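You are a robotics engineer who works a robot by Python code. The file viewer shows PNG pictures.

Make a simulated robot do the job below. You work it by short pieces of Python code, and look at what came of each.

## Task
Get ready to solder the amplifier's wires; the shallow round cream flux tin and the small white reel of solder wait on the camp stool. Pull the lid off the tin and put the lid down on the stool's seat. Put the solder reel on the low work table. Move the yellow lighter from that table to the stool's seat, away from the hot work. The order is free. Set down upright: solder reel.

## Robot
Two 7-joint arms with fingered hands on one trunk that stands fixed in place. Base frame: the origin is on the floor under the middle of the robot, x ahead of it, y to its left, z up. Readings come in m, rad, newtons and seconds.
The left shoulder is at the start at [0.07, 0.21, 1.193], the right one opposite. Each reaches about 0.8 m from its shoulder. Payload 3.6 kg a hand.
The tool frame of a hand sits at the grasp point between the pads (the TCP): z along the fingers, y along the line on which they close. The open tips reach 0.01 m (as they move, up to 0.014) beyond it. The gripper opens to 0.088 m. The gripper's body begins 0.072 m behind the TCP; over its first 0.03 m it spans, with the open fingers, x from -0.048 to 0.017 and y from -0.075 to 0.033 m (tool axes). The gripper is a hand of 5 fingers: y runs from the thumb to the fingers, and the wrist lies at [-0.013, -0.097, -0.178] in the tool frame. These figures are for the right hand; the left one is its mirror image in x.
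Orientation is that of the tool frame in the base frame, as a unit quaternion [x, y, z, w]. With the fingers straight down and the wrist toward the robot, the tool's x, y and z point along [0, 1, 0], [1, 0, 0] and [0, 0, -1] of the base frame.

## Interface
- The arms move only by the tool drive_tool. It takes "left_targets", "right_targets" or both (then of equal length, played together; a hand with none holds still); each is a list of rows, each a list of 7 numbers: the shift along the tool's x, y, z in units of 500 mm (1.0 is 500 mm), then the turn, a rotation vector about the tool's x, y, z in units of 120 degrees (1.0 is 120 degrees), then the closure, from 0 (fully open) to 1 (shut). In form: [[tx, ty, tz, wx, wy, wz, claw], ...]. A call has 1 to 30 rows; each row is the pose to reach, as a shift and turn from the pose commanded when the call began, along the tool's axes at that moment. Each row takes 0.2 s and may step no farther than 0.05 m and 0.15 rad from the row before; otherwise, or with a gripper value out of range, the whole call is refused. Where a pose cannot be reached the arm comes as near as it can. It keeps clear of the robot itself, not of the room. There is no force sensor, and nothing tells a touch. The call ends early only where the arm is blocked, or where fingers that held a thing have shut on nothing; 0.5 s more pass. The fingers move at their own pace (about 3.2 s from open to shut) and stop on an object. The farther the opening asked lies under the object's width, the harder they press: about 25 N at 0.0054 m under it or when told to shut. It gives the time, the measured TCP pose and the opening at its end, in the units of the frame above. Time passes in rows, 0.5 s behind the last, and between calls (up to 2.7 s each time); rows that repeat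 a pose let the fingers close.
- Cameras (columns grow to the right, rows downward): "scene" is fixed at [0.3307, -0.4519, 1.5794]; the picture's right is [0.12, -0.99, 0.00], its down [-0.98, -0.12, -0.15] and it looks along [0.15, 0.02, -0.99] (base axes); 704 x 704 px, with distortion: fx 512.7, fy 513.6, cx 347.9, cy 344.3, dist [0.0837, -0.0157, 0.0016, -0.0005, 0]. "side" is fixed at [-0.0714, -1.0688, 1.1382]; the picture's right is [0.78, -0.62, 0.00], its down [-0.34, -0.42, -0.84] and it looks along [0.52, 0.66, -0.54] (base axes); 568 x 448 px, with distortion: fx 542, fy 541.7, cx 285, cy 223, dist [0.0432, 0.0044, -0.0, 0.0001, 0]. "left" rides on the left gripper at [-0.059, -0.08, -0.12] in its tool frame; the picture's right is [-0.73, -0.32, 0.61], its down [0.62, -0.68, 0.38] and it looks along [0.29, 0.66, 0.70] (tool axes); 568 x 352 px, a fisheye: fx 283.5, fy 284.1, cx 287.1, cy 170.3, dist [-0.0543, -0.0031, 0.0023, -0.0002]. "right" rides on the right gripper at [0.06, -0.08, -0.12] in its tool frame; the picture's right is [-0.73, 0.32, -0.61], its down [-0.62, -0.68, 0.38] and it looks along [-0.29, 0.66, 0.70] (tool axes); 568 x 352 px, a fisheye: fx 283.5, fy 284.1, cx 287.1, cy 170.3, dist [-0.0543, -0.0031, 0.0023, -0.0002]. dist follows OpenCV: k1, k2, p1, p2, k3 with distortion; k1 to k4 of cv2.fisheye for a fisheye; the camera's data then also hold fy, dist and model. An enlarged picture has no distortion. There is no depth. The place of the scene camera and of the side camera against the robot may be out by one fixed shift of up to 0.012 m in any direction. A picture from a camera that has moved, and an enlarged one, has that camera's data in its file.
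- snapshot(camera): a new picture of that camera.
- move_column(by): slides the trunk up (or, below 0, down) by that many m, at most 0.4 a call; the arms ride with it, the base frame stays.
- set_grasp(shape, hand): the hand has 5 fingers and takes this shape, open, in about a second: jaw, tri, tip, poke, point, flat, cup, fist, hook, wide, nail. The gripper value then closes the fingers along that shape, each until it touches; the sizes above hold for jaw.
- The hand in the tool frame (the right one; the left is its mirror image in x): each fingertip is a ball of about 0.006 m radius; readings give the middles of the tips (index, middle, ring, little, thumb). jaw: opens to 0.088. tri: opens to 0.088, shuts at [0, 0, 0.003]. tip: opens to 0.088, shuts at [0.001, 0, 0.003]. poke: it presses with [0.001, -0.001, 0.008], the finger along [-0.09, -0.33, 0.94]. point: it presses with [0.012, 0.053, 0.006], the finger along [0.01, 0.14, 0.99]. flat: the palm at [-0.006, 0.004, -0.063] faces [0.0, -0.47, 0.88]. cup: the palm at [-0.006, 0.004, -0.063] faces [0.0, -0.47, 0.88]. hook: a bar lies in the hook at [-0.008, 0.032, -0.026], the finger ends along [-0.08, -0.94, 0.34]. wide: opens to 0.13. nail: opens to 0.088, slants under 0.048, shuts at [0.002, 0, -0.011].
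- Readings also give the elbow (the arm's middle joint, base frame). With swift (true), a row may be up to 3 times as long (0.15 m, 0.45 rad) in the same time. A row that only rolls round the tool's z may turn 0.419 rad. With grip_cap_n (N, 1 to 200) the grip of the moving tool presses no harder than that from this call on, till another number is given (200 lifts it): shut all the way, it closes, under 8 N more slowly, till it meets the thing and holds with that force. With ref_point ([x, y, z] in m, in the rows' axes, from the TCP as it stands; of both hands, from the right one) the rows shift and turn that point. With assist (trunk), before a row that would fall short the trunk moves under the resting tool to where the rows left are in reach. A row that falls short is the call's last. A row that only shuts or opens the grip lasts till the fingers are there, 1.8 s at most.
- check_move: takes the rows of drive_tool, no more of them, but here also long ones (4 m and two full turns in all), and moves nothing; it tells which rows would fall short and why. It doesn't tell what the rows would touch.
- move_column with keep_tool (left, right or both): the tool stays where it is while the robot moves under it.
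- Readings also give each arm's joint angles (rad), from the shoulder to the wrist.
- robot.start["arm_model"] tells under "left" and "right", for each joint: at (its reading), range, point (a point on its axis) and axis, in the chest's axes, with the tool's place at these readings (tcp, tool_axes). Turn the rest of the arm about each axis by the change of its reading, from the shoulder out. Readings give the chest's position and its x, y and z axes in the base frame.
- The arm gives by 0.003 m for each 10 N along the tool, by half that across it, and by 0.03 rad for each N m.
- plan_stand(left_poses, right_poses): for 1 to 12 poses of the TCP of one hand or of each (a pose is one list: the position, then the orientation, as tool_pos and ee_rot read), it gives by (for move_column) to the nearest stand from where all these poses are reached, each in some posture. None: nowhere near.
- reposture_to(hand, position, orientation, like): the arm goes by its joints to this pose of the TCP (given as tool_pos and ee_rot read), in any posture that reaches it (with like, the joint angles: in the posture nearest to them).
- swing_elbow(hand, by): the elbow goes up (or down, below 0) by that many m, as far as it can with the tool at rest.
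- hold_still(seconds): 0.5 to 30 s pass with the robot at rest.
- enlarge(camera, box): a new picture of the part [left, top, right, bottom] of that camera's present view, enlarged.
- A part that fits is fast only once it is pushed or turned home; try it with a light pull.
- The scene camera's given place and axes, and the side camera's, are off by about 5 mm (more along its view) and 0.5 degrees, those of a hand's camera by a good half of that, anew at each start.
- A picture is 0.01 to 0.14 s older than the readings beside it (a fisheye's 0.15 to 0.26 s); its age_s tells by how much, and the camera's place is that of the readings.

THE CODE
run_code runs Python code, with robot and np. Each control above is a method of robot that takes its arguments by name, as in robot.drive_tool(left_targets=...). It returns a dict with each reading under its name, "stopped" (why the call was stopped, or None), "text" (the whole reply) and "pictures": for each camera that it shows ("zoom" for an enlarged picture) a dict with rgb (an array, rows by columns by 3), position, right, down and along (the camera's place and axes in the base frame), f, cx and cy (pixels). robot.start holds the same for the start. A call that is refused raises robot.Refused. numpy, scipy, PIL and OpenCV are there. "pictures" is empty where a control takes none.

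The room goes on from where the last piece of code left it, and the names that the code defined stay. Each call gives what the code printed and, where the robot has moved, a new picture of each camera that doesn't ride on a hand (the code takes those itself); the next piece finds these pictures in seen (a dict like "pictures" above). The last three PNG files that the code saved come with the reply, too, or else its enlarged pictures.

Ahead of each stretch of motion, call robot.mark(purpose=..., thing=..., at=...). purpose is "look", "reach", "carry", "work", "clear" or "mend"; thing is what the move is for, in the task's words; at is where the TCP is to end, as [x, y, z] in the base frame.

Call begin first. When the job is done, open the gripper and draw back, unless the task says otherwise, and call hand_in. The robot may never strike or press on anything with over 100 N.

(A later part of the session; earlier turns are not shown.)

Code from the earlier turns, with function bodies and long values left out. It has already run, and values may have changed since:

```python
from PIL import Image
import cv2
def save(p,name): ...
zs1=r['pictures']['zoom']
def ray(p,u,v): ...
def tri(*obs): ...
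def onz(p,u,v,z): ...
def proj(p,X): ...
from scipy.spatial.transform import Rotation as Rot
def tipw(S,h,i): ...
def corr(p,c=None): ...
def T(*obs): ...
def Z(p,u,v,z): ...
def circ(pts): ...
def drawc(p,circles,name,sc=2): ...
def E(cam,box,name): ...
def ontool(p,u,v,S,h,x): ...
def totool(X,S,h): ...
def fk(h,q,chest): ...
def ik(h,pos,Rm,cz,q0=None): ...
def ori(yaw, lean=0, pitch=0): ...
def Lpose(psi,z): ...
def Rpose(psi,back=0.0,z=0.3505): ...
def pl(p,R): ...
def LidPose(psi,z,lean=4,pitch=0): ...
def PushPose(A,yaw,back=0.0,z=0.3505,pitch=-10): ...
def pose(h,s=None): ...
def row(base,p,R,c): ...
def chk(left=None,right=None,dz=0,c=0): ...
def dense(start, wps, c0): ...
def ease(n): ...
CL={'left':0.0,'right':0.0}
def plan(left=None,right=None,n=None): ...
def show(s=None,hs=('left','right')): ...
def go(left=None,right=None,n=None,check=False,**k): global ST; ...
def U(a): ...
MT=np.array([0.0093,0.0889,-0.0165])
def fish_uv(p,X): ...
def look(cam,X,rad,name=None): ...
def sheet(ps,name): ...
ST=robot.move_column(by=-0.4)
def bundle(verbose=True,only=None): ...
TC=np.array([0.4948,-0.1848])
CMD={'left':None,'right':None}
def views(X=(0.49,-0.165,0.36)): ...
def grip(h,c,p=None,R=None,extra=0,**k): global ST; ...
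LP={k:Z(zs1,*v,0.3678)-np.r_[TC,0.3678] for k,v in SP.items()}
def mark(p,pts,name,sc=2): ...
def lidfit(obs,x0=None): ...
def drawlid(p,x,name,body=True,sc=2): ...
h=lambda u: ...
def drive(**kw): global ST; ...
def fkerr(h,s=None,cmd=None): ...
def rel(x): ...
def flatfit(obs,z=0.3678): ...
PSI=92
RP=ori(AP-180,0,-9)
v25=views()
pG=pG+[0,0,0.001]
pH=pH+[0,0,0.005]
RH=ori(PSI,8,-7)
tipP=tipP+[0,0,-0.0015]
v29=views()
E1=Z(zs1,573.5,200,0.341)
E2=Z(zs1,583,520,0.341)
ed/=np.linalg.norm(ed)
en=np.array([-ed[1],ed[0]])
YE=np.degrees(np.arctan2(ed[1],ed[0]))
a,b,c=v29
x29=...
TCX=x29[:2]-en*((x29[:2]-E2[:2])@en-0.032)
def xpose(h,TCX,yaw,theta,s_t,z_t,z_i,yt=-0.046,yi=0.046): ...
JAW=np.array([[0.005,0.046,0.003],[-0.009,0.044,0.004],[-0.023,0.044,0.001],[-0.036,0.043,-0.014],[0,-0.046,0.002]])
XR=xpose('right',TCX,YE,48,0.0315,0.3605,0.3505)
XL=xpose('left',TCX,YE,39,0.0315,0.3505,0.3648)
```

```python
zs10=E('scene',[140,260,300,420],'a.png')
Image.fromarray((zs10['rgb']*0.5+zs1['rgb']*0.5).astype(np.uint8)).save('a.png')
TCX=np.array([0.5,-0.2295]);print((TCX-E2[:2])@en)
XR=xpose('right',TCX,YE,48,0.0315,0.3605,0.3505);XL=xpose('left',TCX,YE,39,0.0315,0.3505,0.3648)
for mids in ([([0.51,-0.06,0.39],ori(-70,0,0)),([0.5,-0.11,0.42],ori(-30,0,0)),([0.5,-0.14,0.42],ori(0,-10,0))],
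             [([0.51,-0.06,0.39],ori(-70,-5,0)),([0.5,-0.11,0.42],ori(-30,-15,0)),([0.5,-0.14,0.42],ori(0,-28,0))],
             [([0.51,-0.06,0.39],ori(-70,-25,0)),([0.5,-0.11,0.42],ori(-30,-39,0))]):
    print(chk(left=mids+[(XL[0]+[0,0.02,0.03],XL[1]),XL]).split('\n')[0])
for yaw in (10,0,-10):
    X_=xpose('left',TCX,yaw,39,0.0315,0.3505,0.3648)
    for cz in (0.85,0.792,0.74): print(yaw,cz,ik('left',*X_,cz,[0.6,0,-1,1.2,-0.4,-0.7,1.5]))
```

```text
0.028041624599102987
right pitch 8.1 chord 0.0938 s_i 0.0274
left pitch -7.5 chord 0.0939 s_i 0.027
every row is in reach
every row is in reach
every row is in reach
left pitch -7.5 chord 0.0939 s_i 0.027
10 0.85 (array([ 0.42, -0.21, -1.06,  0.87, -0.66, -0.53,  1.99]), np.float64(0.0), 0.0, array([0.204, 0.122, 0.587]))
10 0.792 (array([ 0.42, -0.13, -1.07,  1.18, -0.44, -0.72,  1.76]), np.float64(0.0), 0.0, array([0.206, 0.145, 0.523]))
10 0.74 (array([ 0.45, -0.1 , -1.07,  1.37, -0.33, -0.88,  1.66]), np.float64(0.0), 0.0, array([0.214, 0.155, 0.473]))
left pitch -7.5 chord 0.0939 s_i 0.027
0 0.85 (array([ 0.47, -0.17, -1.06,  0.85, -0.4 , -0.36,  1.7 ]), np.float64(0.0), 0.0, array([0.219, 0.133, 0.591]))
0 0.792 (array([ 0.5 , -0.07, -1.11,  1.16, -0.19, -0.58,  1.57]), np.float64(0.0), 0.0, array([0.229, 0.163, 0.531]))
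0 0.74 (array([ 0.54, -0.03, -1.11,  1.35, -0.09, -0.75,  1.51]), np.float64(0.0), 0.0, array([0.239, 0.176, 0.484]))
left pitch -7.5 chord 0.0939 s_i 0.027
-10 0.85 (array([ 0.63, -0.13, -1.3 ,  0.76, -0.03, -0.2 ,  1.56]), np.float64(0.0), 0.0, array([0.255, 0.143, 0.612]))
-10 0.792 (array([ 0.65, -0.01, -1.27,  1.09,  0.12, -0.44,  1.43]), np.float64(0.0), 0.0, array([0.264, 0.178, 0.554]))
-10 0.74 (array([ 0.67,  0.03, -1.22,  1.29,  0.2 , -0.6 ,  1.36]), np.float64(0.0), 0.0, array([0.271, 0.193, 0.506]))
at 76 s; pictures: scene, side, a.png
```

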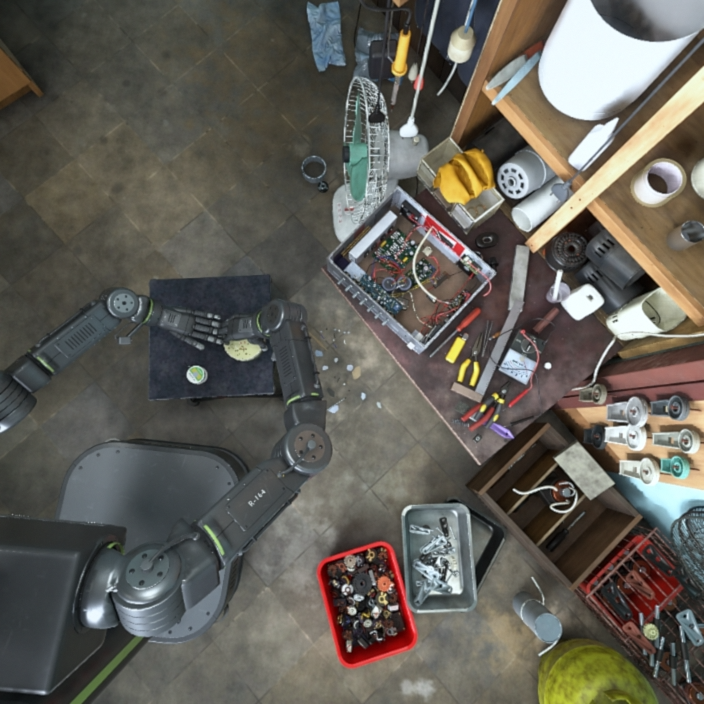

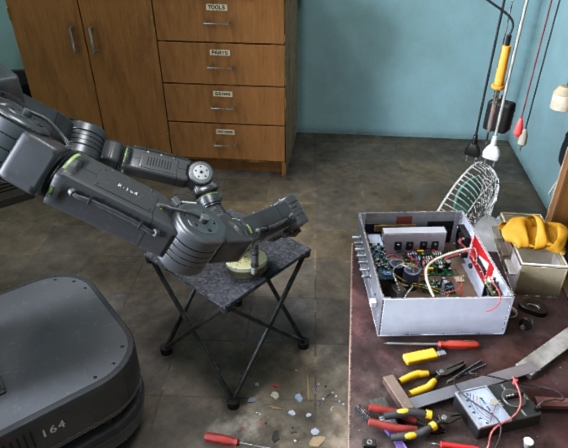

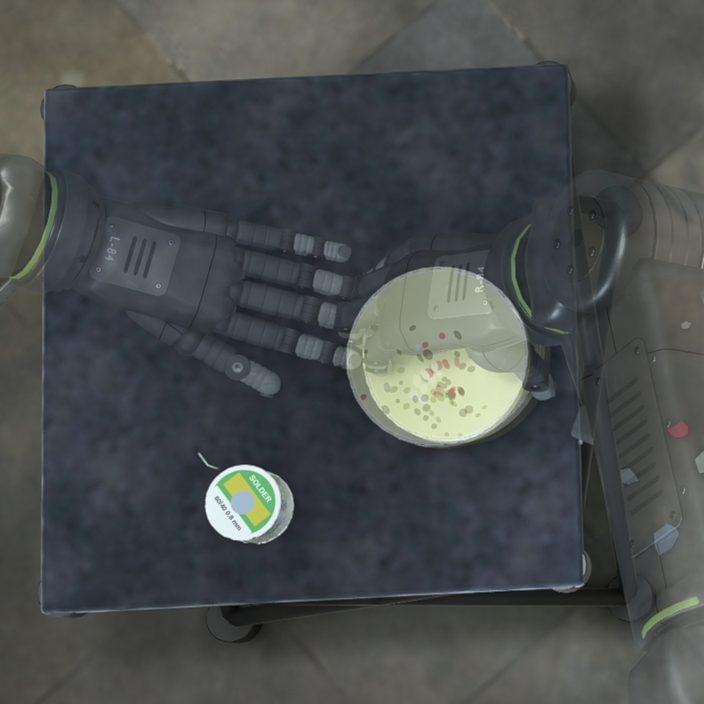

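```python
l0,RL0=CMD['left'];p0,R0=CMD['right']
R1=ori(PSI,8,-11)
robot.mark(purpose='mend',thing='flux tin',at=(p0+[0.001,-0.042,-0.0025]).tolist())
ok=go(left=[(l0+[-0.002,-0.001,0.002],RL0,0,2.5),(l0+[-0.009,-0.034,0.005],RL0,0,5)],right=[(p0+[0.002,-0.008,-0.0025],R1,0.55,2.5),(p0+[0.001,-0.042,-0.0025],R1,0.55,5)],n=9)
def views(X=None):
    X=np.r_[TCX,0.36] if X is None else X
    return look('left',X,0.07,'a.png'),look('right',X,0.08,'b.png'),look('side',X,0.1,'c.png')
if ok: v30=views();S34=ST
```

```text
t 78.3 stopped None chest [0.0005, -0.0001, 0.7933]
left [0.5031, -0.0879, 0.3187] [0.994, -0.051, -0.001, 0.093] open 0.0001 q [0.777, -0.012, -1.009, 0.7, 1.541, -0.979, -1.461] elbow [0.2957, 0.1776, 0.5873]
   err mm [4.3 6.5 0.9] rot [-0.03  -0.004  0.02 ]
   tips tool [[-0.0099, 0.0813, -0.0202], [0.0108, 0.0841, -0.0108], [0.0267, 0.0821, -0.0206], [0.0453, 0.0658, -0.0315], [-0.0336, 0.0475, -0.039]]
   tips world [[0.4852, -0.1626, 0.3535], [0.5055, -0.1692, 0.345], [0.5216, -0.1671, 0.3543], [0.5419, -0.151, 0.3622], [0.4653, -0.1237, 0.3656]]
right [0.4935, -0.2346, 0.3736] [-0.025, 0.992, 0.098, -0.069] open 0.0662 q [0.869, 0.719, -1.178, 0.963, 2.089, -1.311, -1.66] elbow [0.2649, -0.3898, 0.6406]
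   err mm [-0.5 -5.5  3.6] rot [ 0.008 -0.004  0.001]
   tips tool [[0.0055, 0.0297, 0.0057], [-0.0094, 0.0363, 0.0026], [-0.023, 0.0369, 0.001], [-0.0367, 0.037, -0.012], [0.0065, -0.0381, 0.0027]]
   tips world [[0.4862, -0.2048, 0.3747], [0.5011, -0.198, 0.377], [0.5148, -0.1968, 0.3769], [0.5302, -0.1983, 0.3877], [0.4881, -0.2718, 0.3643]]
at 78 s; pictures: scene, side, a.png, b.png, c.png
```

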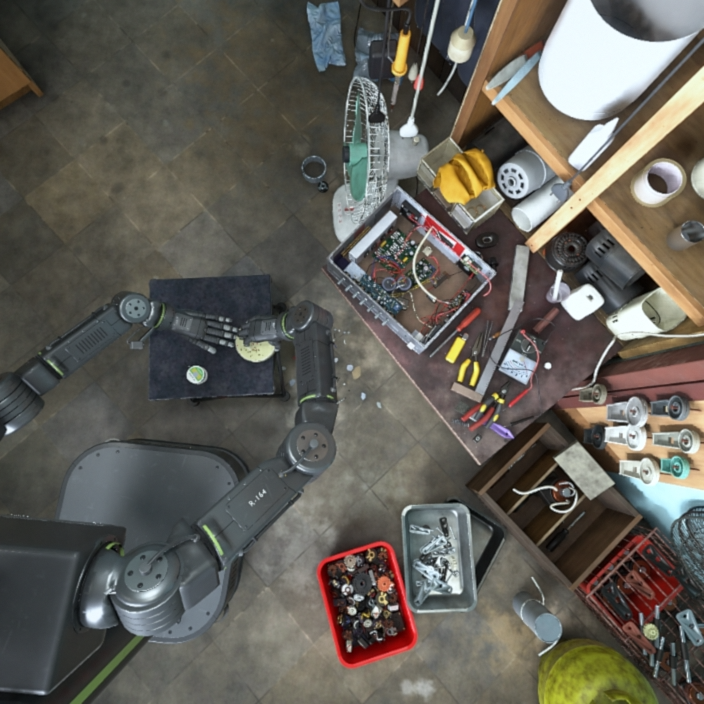

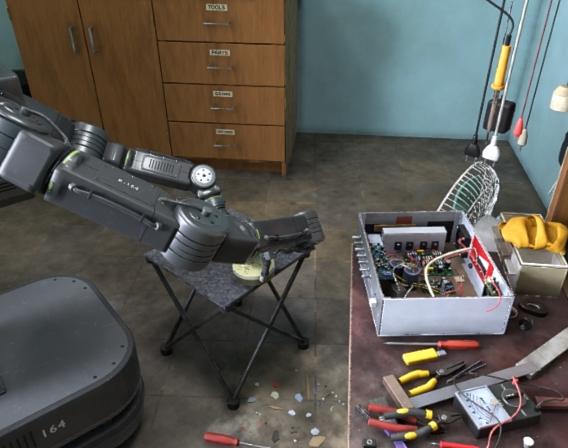

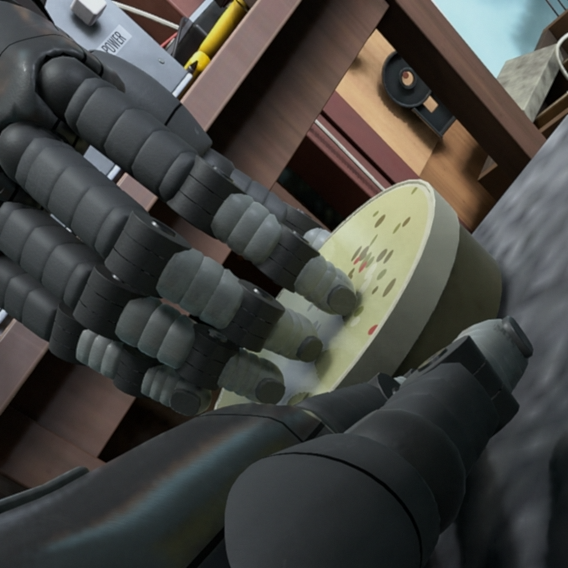

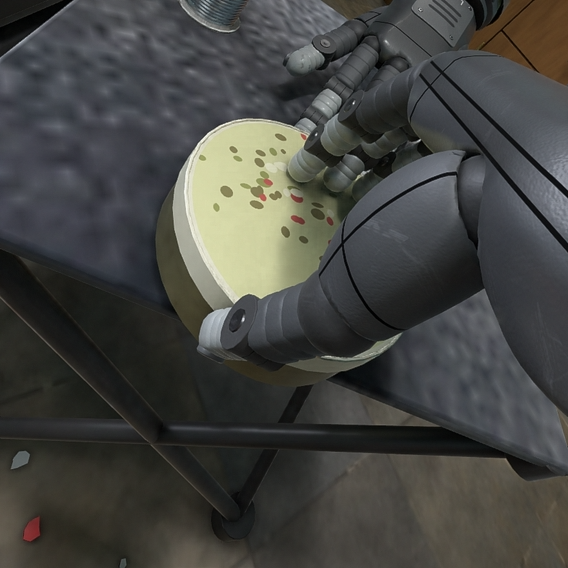

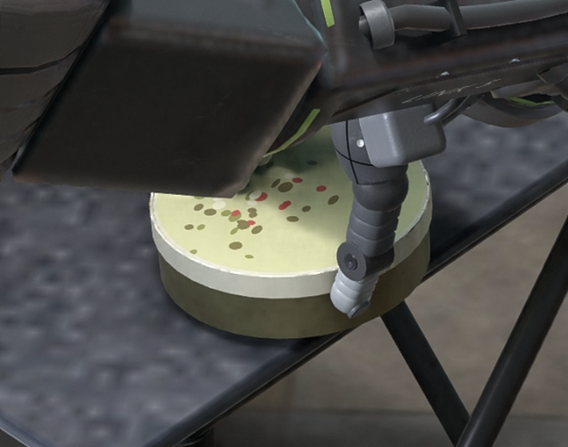

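```python
l0,RL0=CMD['left'];p0,R0=CMD['right']
robot.mark(purpose='reach',thing='flux tin and its lid',at=XR[0].tolist())
HL=XL[0]+U(YE+90)*0.022+[0,0,0.048];HR=XR[0]-U(YE+90)*0.025+[0,0,0.03]
wl=[(l0+[0.001,0.005,0.001],RL0,0,3),(l0+[0.004,0.022,0.015],ori(-95,0,-7),0,2.5),([0.508,-0.07,0.385],ori(-70,-5,0),0,3.5),([0.5,-0.12,0.42],ori(-30,-15,0),0,5.5),([0.497,-0.16,0.415],ori(0,-30,-4),0,4.5),(HL,XL[1],0,2)]
wr=[(p0+[0,-0.003,0.002],R0,0.3,3),(p0+[0,-0.008,0.018],ori(90,8,-8),0.2,2.5),([0.497,-0.255,0.41],ori(70,14,-2),0.2,3.5),([0.503,-0.28,0.412],ori(38,28,3),0.2,5.5),(HR+[0,-0.002,0.008],ori(16,43,7),0.2,4.5),(HR,XR[1],0.2,2)]
ok=go(left=wl,right=wr)
if ok:
    ST=robot.set_grasp(shape='wide',hand='left');CL['left']=0;show(hs=('left',))
    v31=views();S35=ST
```

```text
t 83.5 stopped None chest [0.0029, -0.0009, 0.7916]
left [0.4904, -0.1762, 0.4062] [0.621, 0.706, -0.167, 0.296] open 0.0001 q [0.429, -0.021, -1.077, 1.454, -0.314, -0.888, 1.665] elbow [0.2064, 0.1771, 0.5219]
   err mm [-1.7 -0.9  0.2] rot [-0.002 -0.002  0.003]
   tips tool [[-0.0099, 0.0813, -0.0202], [0.009, 0.0889, -0.0158], [0.0267, 0.0821, -0.0206], [0.0453, 0.0658, -0.0315], [-0.0336, 0.0475, -0.039]]
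   tips world [[0.566, -0.1577, 0.4386], [0.5734, -0.1443, 0.4244], [0.5648, -0.1288, 0.4162], [0.5456, -0.1106, 0.4108], [0.5303, -0.1706, 0.4635]]
right [0.5114, -0.286, 0.384] [0.606, 0.68, 0.212, -0.355] open 0.0996 q [0.672, 0.979, -1.122, 1.166, 2.356, -0.75, -0.398] elbow [0.1978, -0.4496, 0.6498]
   err mm [ 1.5  0.6 -1.3] rot [0.005 0.001 0.006]
   tips tool [[0.0043, 0.0559, -0.0009], [-0.0101, 0.0578, -0.0009], [-0.0233, 0.059, -0.0042], [-0.0361, 0.0536, -0.0203], [-0.0003, -0.0586, -0.0029]]
   tips world [[0.566, -0.2739, 0.3798], [0.568, -0.2833, 0.3689], [0.5701, -0.2943, 0.3612], [0.5687, -0.3154, 0.3631], [0.455, -0.2986, 0.394]]
t 84.4 stopped None chest [0.003, -0.0009, 0.7916]
left [0.4904, -0.1764, 0.4065] [0.622, 0.706, -0.167, 0.296] open 0.1085 q [0.429, -0.021, -1.077, 1.454, -0.312, -0.888, 1.665] elbow [0.2064, 0.1771, 0.5219]
   err mm [-1.7 -1.1  0.5] rot [-0.001 -0.003  0.001]
   tips tool [[-0.0054, 0.0711, -0.0129], [0.0094, 0.0737, -0.0105], [0.0231, 0.0736, -0.0151], [0.0405, 0.0658, -0.0338], [-0.0127, -0.0606, -0.0058]]
   tips world [[0.5574, -0.1607, 0.4292], [0.5597, -0.1501, 0.4185], [0.5579, -0.1367, 0.4134], [0.5454, -0.1132, 0.4159], [0.4307, -0.1932, 0.4109]]
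at 85 s; pictures: scene, side, a.png, b.png, c.png
```

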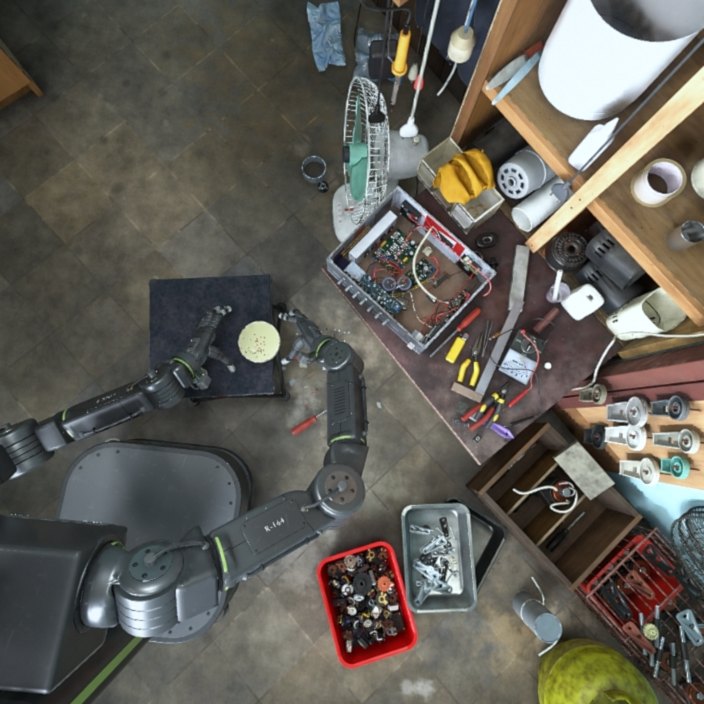

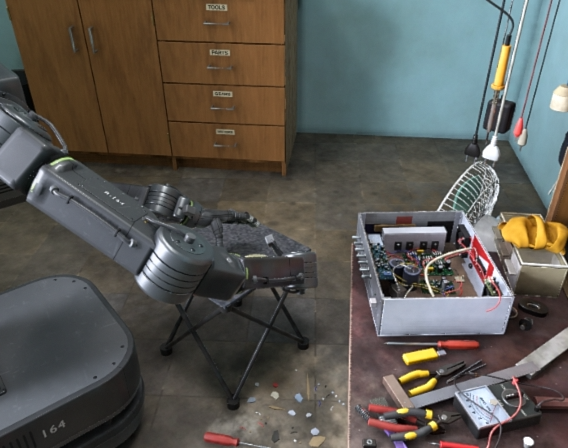

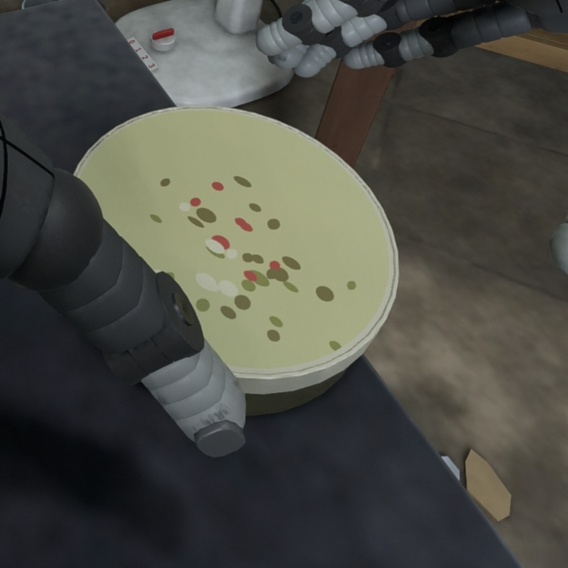

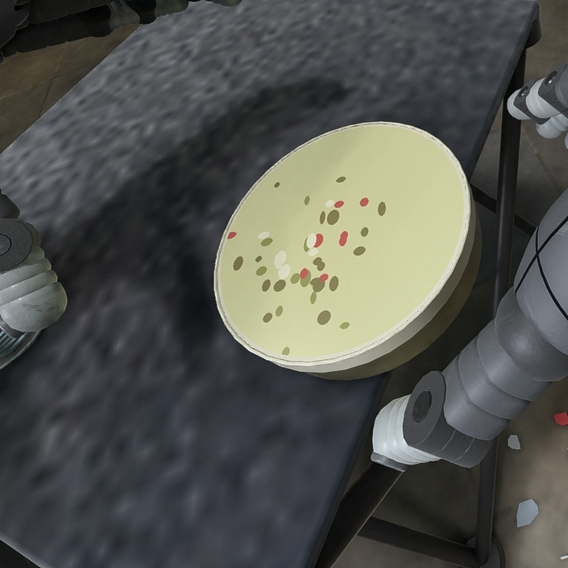

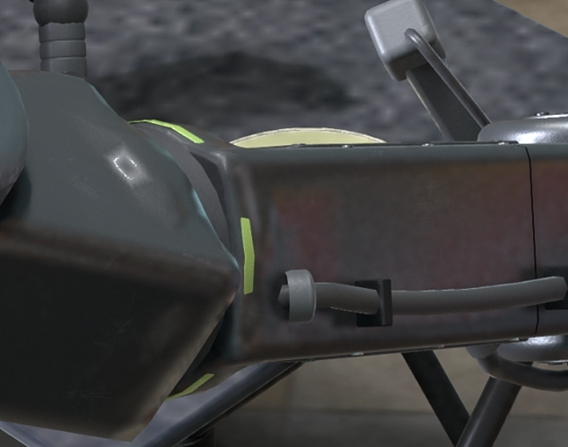

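```python
a,b,c=v31
xa=flatfit([(a,'B',217.5,186),(a,'C',325,293.5),(a,'G',351.5,285),(a,'F',335,345.5),(a,'H',273.5,335.5)])
xb=flatfit([(b,'A',232,235),(b,'B',364,202),(b,'C',324,317.5),(b,'G',345,325.5),(b,'F',286,351),(b,'D',238,263),(b,'E',277,185)])
print([((Z(a,*uv,0.34)-E2)[:2]@en).round(4) for uv in [(366,356),(440,457),(519,567),(175,106)]])
print([((Z(b,*uv,0.3418)-E2)[:2]@en).round(4) for uv in [(377,380),(310,567),(470,160)]])
d=look('scene',np.r_[TCX,0.368],0.11,'a.png')
print(proj(corr(d),np.r_[xb[:2],0.3678]),proj(corr(d),np.r_[xa[:2],0.3678]))
m=(d['rgb'][...,0]>150)&(d['rgb'][...,1]>170)&(d['rgb'][...,1].astype(int)-d['rgb'][...,2]>25)
cs=max(cv2.findContours(m.astype(np.uint8),cv2.RETR_EXTERNAL,cv2.CHAIN_APPROX_NONE)[0],key=cv2.contourArea)[:,0]
print(circ([Z(d,u,v,0.3678) for u,v in cs[::5]]))
```

```text
flat [ 0.4977 -0.2306] -8.6 0.0003
flat [ 0.4978 -0.2281] -8.6 0.0005
[np.float64(0.0007), np.float64(0.0012), np.float64(0.002), np.float64(0.0014)]
[np.float64(0.0043), np.float64(0.0011), np.float64(0.0035)]
[312.13131023 361.16792385] [320.25576354 362.47448454]
(array([ 0.4986, -0.2293]), np.float64(0.0467))
at 85 s; pictures: a.png
```

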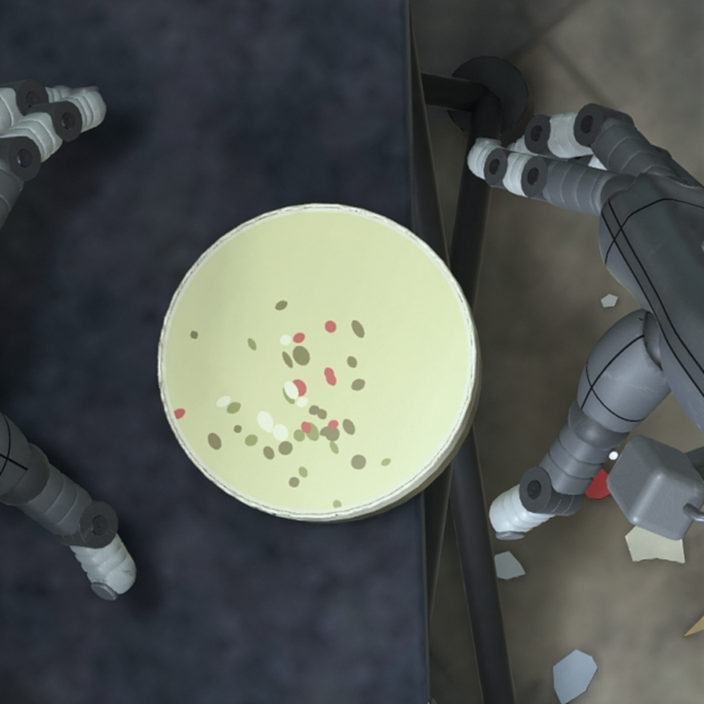

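```python
TCX=np.array([0.498,-0.2293])
XR=xpose('right',TCX,YE,48,0.0315,0.3615,0.3505);XL=xpose('left',TCX,YE,37,0.0315,0.3503,0.3642)
bR=np.array([0.001,0.0003,-0.0006]);bL=np.array([-0.0012,-0.0008,0.0])
pR,RR=XR[0]-bR,XR[1];pLf,RLf=XL[0]-bL,XL[1]
robot.mark(purpose='reach',thing='flux tin and its lid',at=pR.tolist())
go(left=[(pLf,RLf,0.29)],right=[(pR,RR,0.29)],n=7,grip_cap_n=200)
def views(X=None):
    X=np.r_[TCX,0.36] if X is None else X
    return look('left',X,0.075,'a.png'),look('right',X,0.075,'b.png'),look('scene',X,0.085,'c.png')
v32=views();S36=ST
```

```text
right pitch 8.8 chord 0.0938 s_i 0.0274
left pitch -7.3 chord 0.094 s_i 0.0269
t 86.6 stopped None chest [0.0017, -0.0019, 0.7933]
left [0.4947, -0.1948, 0.3552] [0.625, 0.709, -0.158, 0.286] open 0.09 q [0.546, -0.079, -1.271, 1.178, -0.367, -0.799, 1.934] elbow [0.2362, 0.16, 0.5369]
   err mm [-0.4  1.2 -2.5] rot [-0.007 -0.008 -0.002]
   tips tool [[-0.0048, 0.052, 0.0009], [0.0096, 0.0524, 0.0018], [0.0232, 0.0517, -0.0006], [0.0354, 0.0498, -0.0173], [0.0003, -0.0532, -0.0003]]
   tips world [[0.5459, -0.1904, 0.3643], [0.5457, -0.1794, 0.355], [0.5438, -0.1673, 0.3486], [0.5378, -0.1482, 0.3541], [0.4427, -0.2034, 0.3482]]
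right [0.502, -0.2625, 0.3545] [0.607, 0.679, 0.209, -0.356] open 0.0899 q [0.632, 0.925, -1.134, 1.161, 2.342, -0.688, -0.414] elbow [0.2013, -0.4399, 0.634]
   err mm [-0.6 -0.4 -1.9] rot [ 0.004 -0.003  0.006]
   tips tool [[0.0047, 0.0488, 0.0033], [-0.0091, 0.0525, 0.0022], [-0.023, 0.0537, -0.0007], [-0.0355, 0.0487, -0.0167], [-0.0006, -0.0517, 0.0004]]
   tips world [[0.5487, -0.2484, 0.3485], [0.5527, -0.2578, 0.3386], [0.5546, -0.2691, 0.33], [0.5536, -0.2899, 0.3321], [0.4516, -0.2717, 0.3615]]
at 87 s; pictures: scene, side, a.png, b.png, c.png
```

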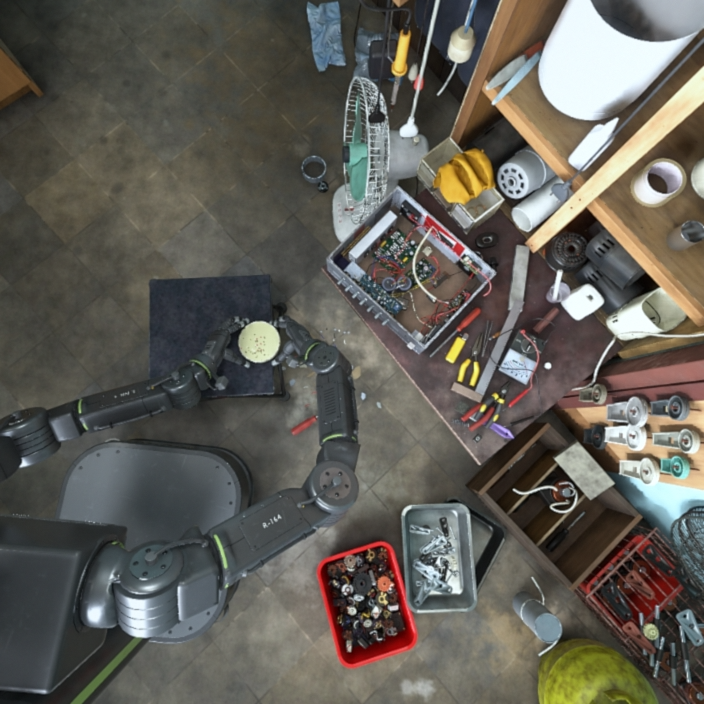

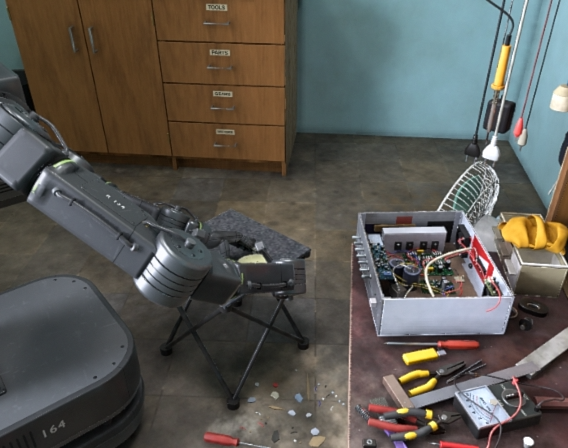

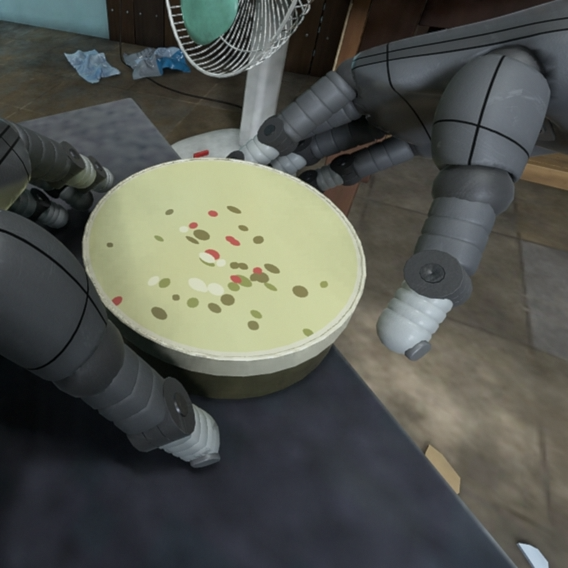

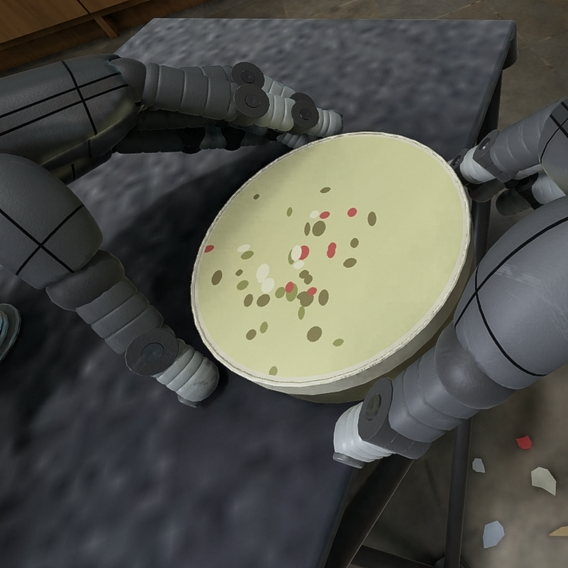

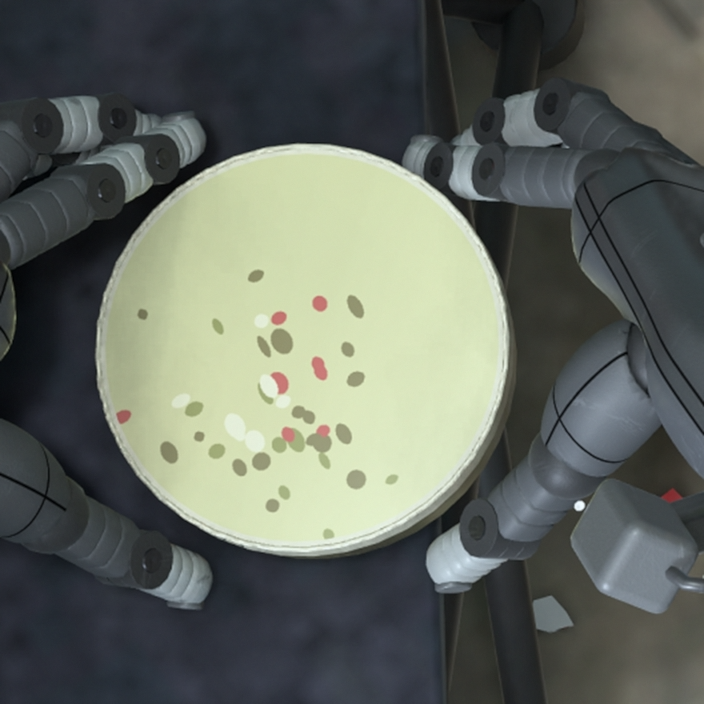

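```python
vin=U(YE+90)
pR=pR+[0,0,0.0017]+vin*0.001;pLf=pLf+[0,0,0.0017]-vin*0.002
robot.mark(purpose='reach',thing='flux tin and its lid',at=pR.tolist())
drive(left=[(pLf,RLf,0.29)]+[(pLf,RLf,0.55)]*5,right=[(pR,RR,0.29)]+[(pR,RR,0.55)]*5)
v33=views();S37=ST
```

```text
t 88.4 stopped None chest [0.0016, -0.0006, 0.7926]
left [0.4953, -0.1972, 0.3576] [0.624, 0.712, -0.158, 0.281] open 0.0664 q [0.571, -0.075, -1.297, 1.185, -0.335, -0.82, 1.946] elbow [0.2416, 0.1614, 0.5421]
   err mm [-0.1  0.8 -1.8] rot [-0.     0.002  0.002]
   tips tool [[-0.0048, 0.0406, 0.0032], [0.0085, 0.0342, 0.0037], [0.0231, 0.0369, 0.0002], [0.0359, 0.0388, -0.011], [0.0009, -0.037, 0.0031]]
   tips world [[0.5359, -0.1959, 0.363], [0.5289, -0.1867, 0.3539], [0.5299, -0.1725, 0.3483], [0.5287, -0.1555, 0.3498], [0.4597, -0.2046, 0.35]]
right [0.5034, -0.2635, 0.3595] [0.611, 0.677, 0.211, -0.352] open 0.0684 q [0.632, 0.937, -1.134, 1.178, 2.34, -0.672, -0.401] elbow [0.1995, -0.4422, 0.6339]
   err mm [ 1.  -2.4  1.4] rot [-0.    -0.008 -0.005]
   tips tool [[0.005, 0.0469, 0.0023], [-0.01, 0.0398, 0.0034], [-0.0226, 0.0359, 0.0001], [-0.0362, 0.0376, -0.0112], [-0.0013, -0.0379, 0.0032]]
   tips world [[0.5486, -0.2508, 0.3549], [0.5415, -0.2613, 0.3442], [0.5385, -0.2729, 0.3377], [0.5427, -0.2899, 0.3349], [0.4657, -0.2683, 0.3619]]
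at 88 s; pictures: scene, side, a.png, b.png, c.png
```

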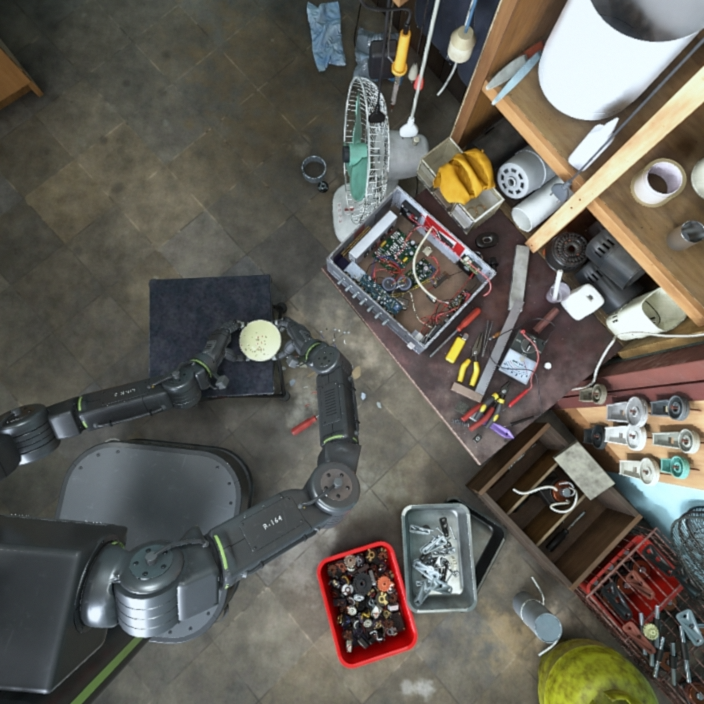

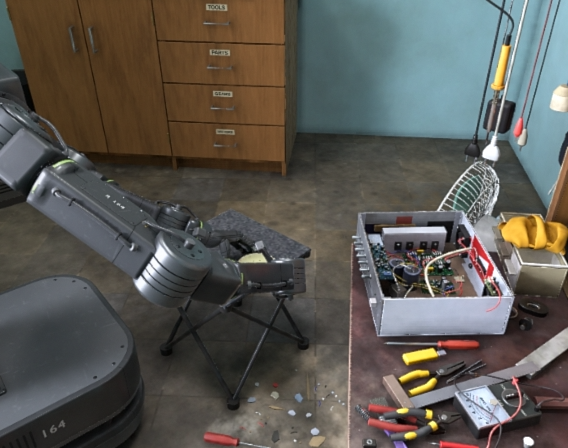

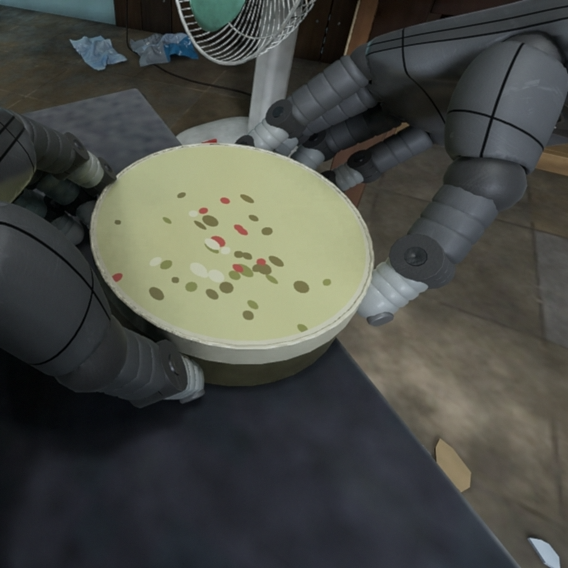

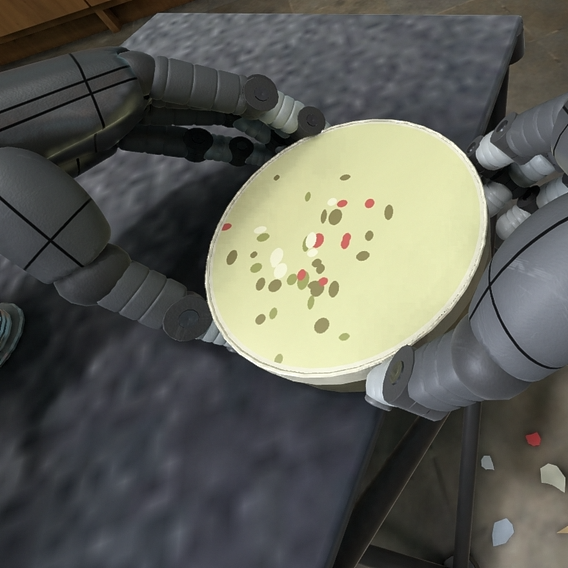

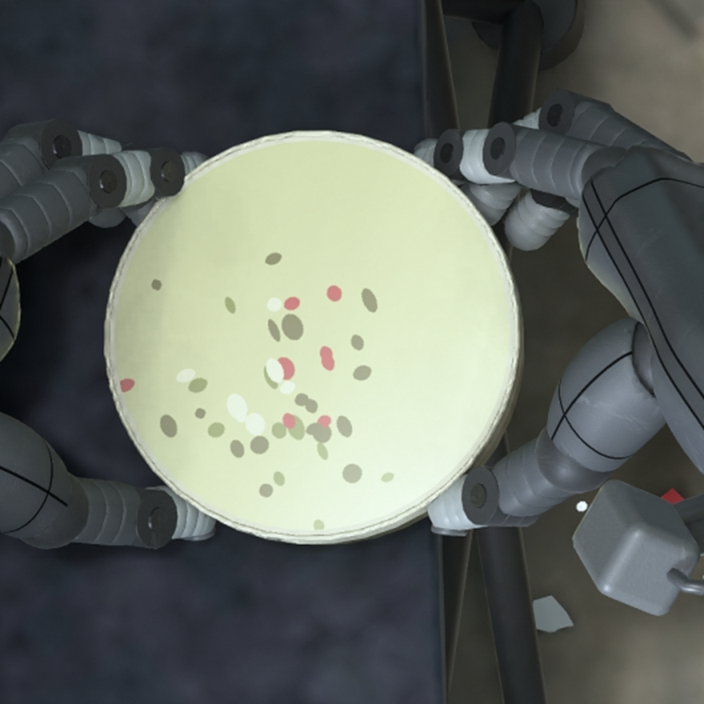

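```python
def shear(p,R,di,dt,L=0.042):
    di=np.array(di,float);dt=np.array(dt,float);d=(di-dt)/(2*L)
    return p+R@(di+dt)/2,R@Rot.from_rotvec([d[2],0,-d[0]]).as_matrix()
def xs(k):
    return shear(pLf,RLf,np.array([-0.011,0,-0.0005])*k,np.array([0.0005,0,0.0035])*k),shear(pR,RR,np.array([-0.003,0,0.0035])*k,np.array([0.012,0,-0.0005])*k)
robot.mark(purpose='work',thing='lid of the flux tin',at=xs(1)[1][0].tolist())
ks=[0.05,0.2,0.45,0.7,0.85]
drive(left=[(*xs(k)[0],0.65) for k in ks],right=[(*xs(k)[1],0.65) for k in ks])
v34=views();S38=ST
```

```text
t 90.0 stopped None chest [0.0016, -0.0005, 0.7922]
left [0.4947, -0.1976, 0.3587] [0.656, 0.68, -0.131, 0.3] open 0.0629 q [0.681, -0.044, -1.489, 1.185, -0.36, -0.817, 2.101] elbow [0.2637, 0.1689, 0.5561]
   err mm [-1.2  4.7 -2.4] rot [-0.004  0.012  0.005]
   tips tool [[-0.002, 0.0416, 0.0032], [0.0107, 0.0346, 0.0045], [0.0239, 0.0374, 0.0001], [0.0359, 0.0388, -0.011], [-0.0022, -0.0374, 0.0035]]
   tips world [[0.5358, -0.1967, 0.3663], [0.5298, -0.1878, 0.3564], [0.532, -0.1743, 0.3528], [0.5312, -0.158, 0.3549], [0.4591, -0.2053, 0.3492]]
right [0.5026, -0.2635, 0.3601] [0.651, 0.635, 0.172, -0.378] open 0.0674 q [0.752, 0.969, -1.304, 1.229, 2.271, -0.627, -0.152] elbow [0.2118, -0.4506, 0.6537]
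   err mm [ 0.5 -5.9  0. ] rot [ 0.002 -0.015 -0.001]
   tips tool [[0.0041, 0.0479, 0.0018], [-0.0098, 0.0373, 0.0026], [-0.0226, 0.0359, 0.0001], [-0.0362, 0.0376, -0.0112], [-0.006, -0.0395, 0.0015]]
   tips world [[0.5485, -0.2549, 0.3487], [0.5363, -0.265, 0.3413], [0.5339, -0.2759, 0.3343], [0.5366, -0.2932, 0.3316], [0.4636, -0.2703, 0.3657]]
at 90 s; pictures: scene, side, a.png, b.png, c.png
```

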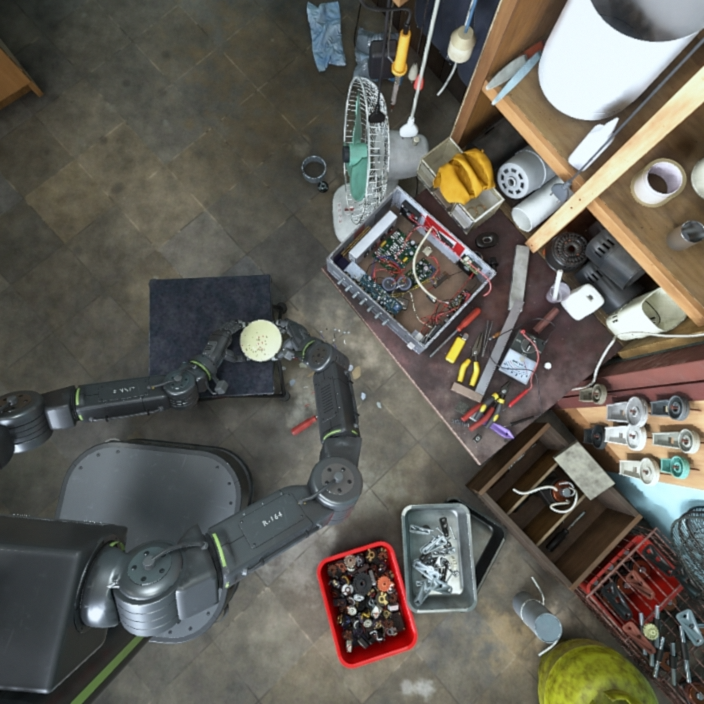

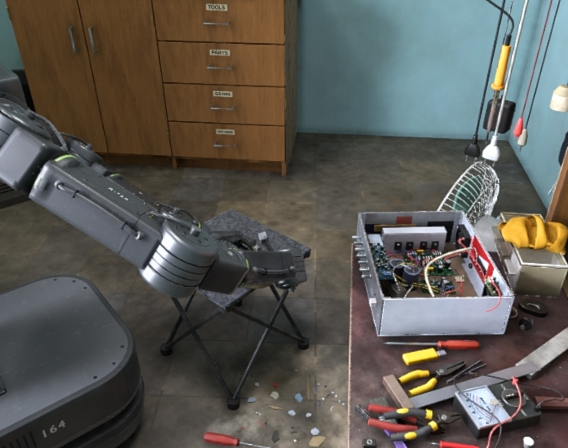

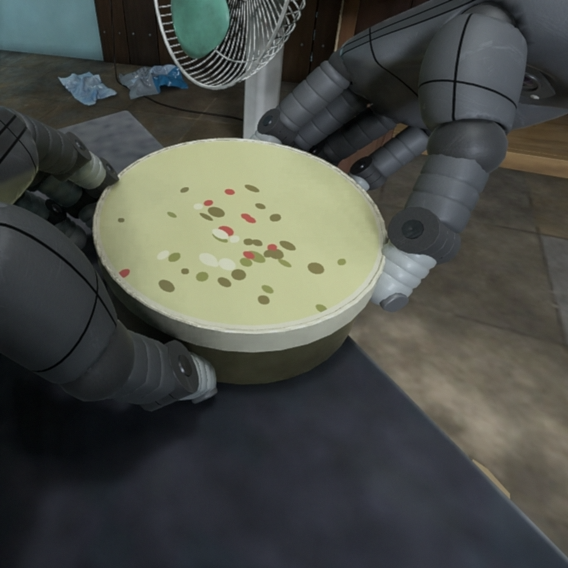

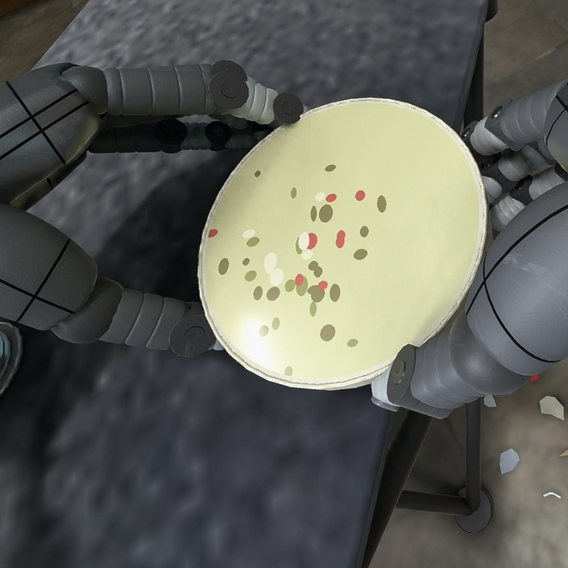

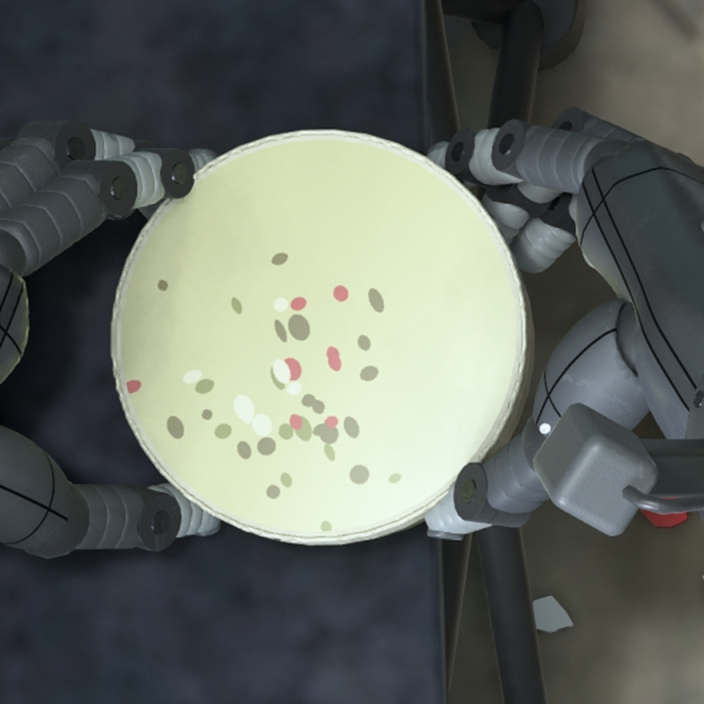

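```python
def spots(p,x0,keys='ABCDEFGH',win=9):
    # refine spot centres near their predicted places
    q=corr(p);R=Rot.from_rotvec(x0[3:]);out=[]
    for k in keys:
        uv=proj(q,x0[:3]+R.apply(LP[k]));out.append((k,uv.round(1).tolist()))
    return out
a,b,c=v34
oa=[(a,'A',124.5,273),(a,'B',229.5,191.5),(a,'C',316,268),(a,'D',166.5,286),(a,'E',121,220),(a,'F',321,308),(a,'G',341.5,262)]
ob=[(b,'A',213,233),(b,'B',360,195.5),(b,'C',328,333),(b,'D',223.5,266),(b,'E',257.5,174),(b,'F',288.5,371),(b,'G',353,343)]
oc=[(c,'A',134,386),(c,'B',341,293.5),(c,'C',359,474.5),(c,'D',175.5,427),(c,'E',162.5,285.5),(c,'F',326,526),(c,'G',394.5,478.5)]
x0=np.array([0.5,-0.232,0.368,0,0,-0.1])
xa=lidfit(oa,x0);xb=lidfit(ob,x0);xall=lidfit(oa+ob+oc,x0);rel(xall)
drawlid(a,xa,'a.png')
a,b,c=v33
oa=[(a,'A',117,277),(a,'B',225,200.5),(a,'C',301.5,286.5),(a,'D',156.5,294),(a,'E',118,222),(a,'F',302.5,327.5),(a,'G',326.5,282.5)]
ob=[(b,'A',227,227),(b,'B',369.5,203.5),(b,'C',321.5,326),(b,'D',232,257),(b,'E',276.5,177.5),(b,'F',279,358.5),(b,'G',344,337)]
oc=[(c,'A',127,385),(c,'B',334.5,293),(c,'C',352,473.5),(c,'D',168.5,426),(c,'E',156.5,285),(c,'F',319,524.5),(c,'G',387.5,477)]
xa=lidfit(oa,x0);xb=lidfit(ob,x0);lidfit(oa+ob+oc,x0)
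drawlid(a,xa,'b.png')
```

```text
lid [ 0.4995 -0.2337  0.3743] [  1.3  -2.6 -15. ] res mm 0.29
lid [ 0.499  -0.2327  0.3749] [  1.4  -2.2 -14.8] res mm 0.28
lid [ 0.4995 -0.2336  0.3749] [  1.4  -2.4 -14.9] res mm 1.47
left 0 rad 0.0513 ang 61.0 z -0.0108
left 1 rad 0.0541 ang 72.0 z -0.0206
left 2 rad 0.0668 ang 77.0 z -0.0246
left 4 rad 0.05 ang 161.0 z -0.0244
right 0 rad 0.0526 ang -10.0 z -0.0279
right 1 rad 0.0477 ang -27.0 z -0.0346
right 2 rad 0.0539 ang -38.0 z -0.0413
right 4 rad 0.0517 ang -120.0 z -0.0069
0 [ 0.5473 -0.2456  0.3507]
90 [ 0.5131 -0.1865  0.3503]
180 [ 0.454  -0.2207  0.3471]
270 [ 0.4883 -0.2798  0.3475]
lid [ 0.5003 -0.2324  0.3692] [  1.4  -1.2 -14.7] res mm 0.29
lid [ 0.5003 -0.2304  0.3687] [  1.8  -1.6 -14.9] res mm 0.29
lid [ 0.5003 -0.2319  0.37  ] [  1.1  -1.1 -14.8] res mm 1.33
at 90 s; pictures: a.png, b.png
```

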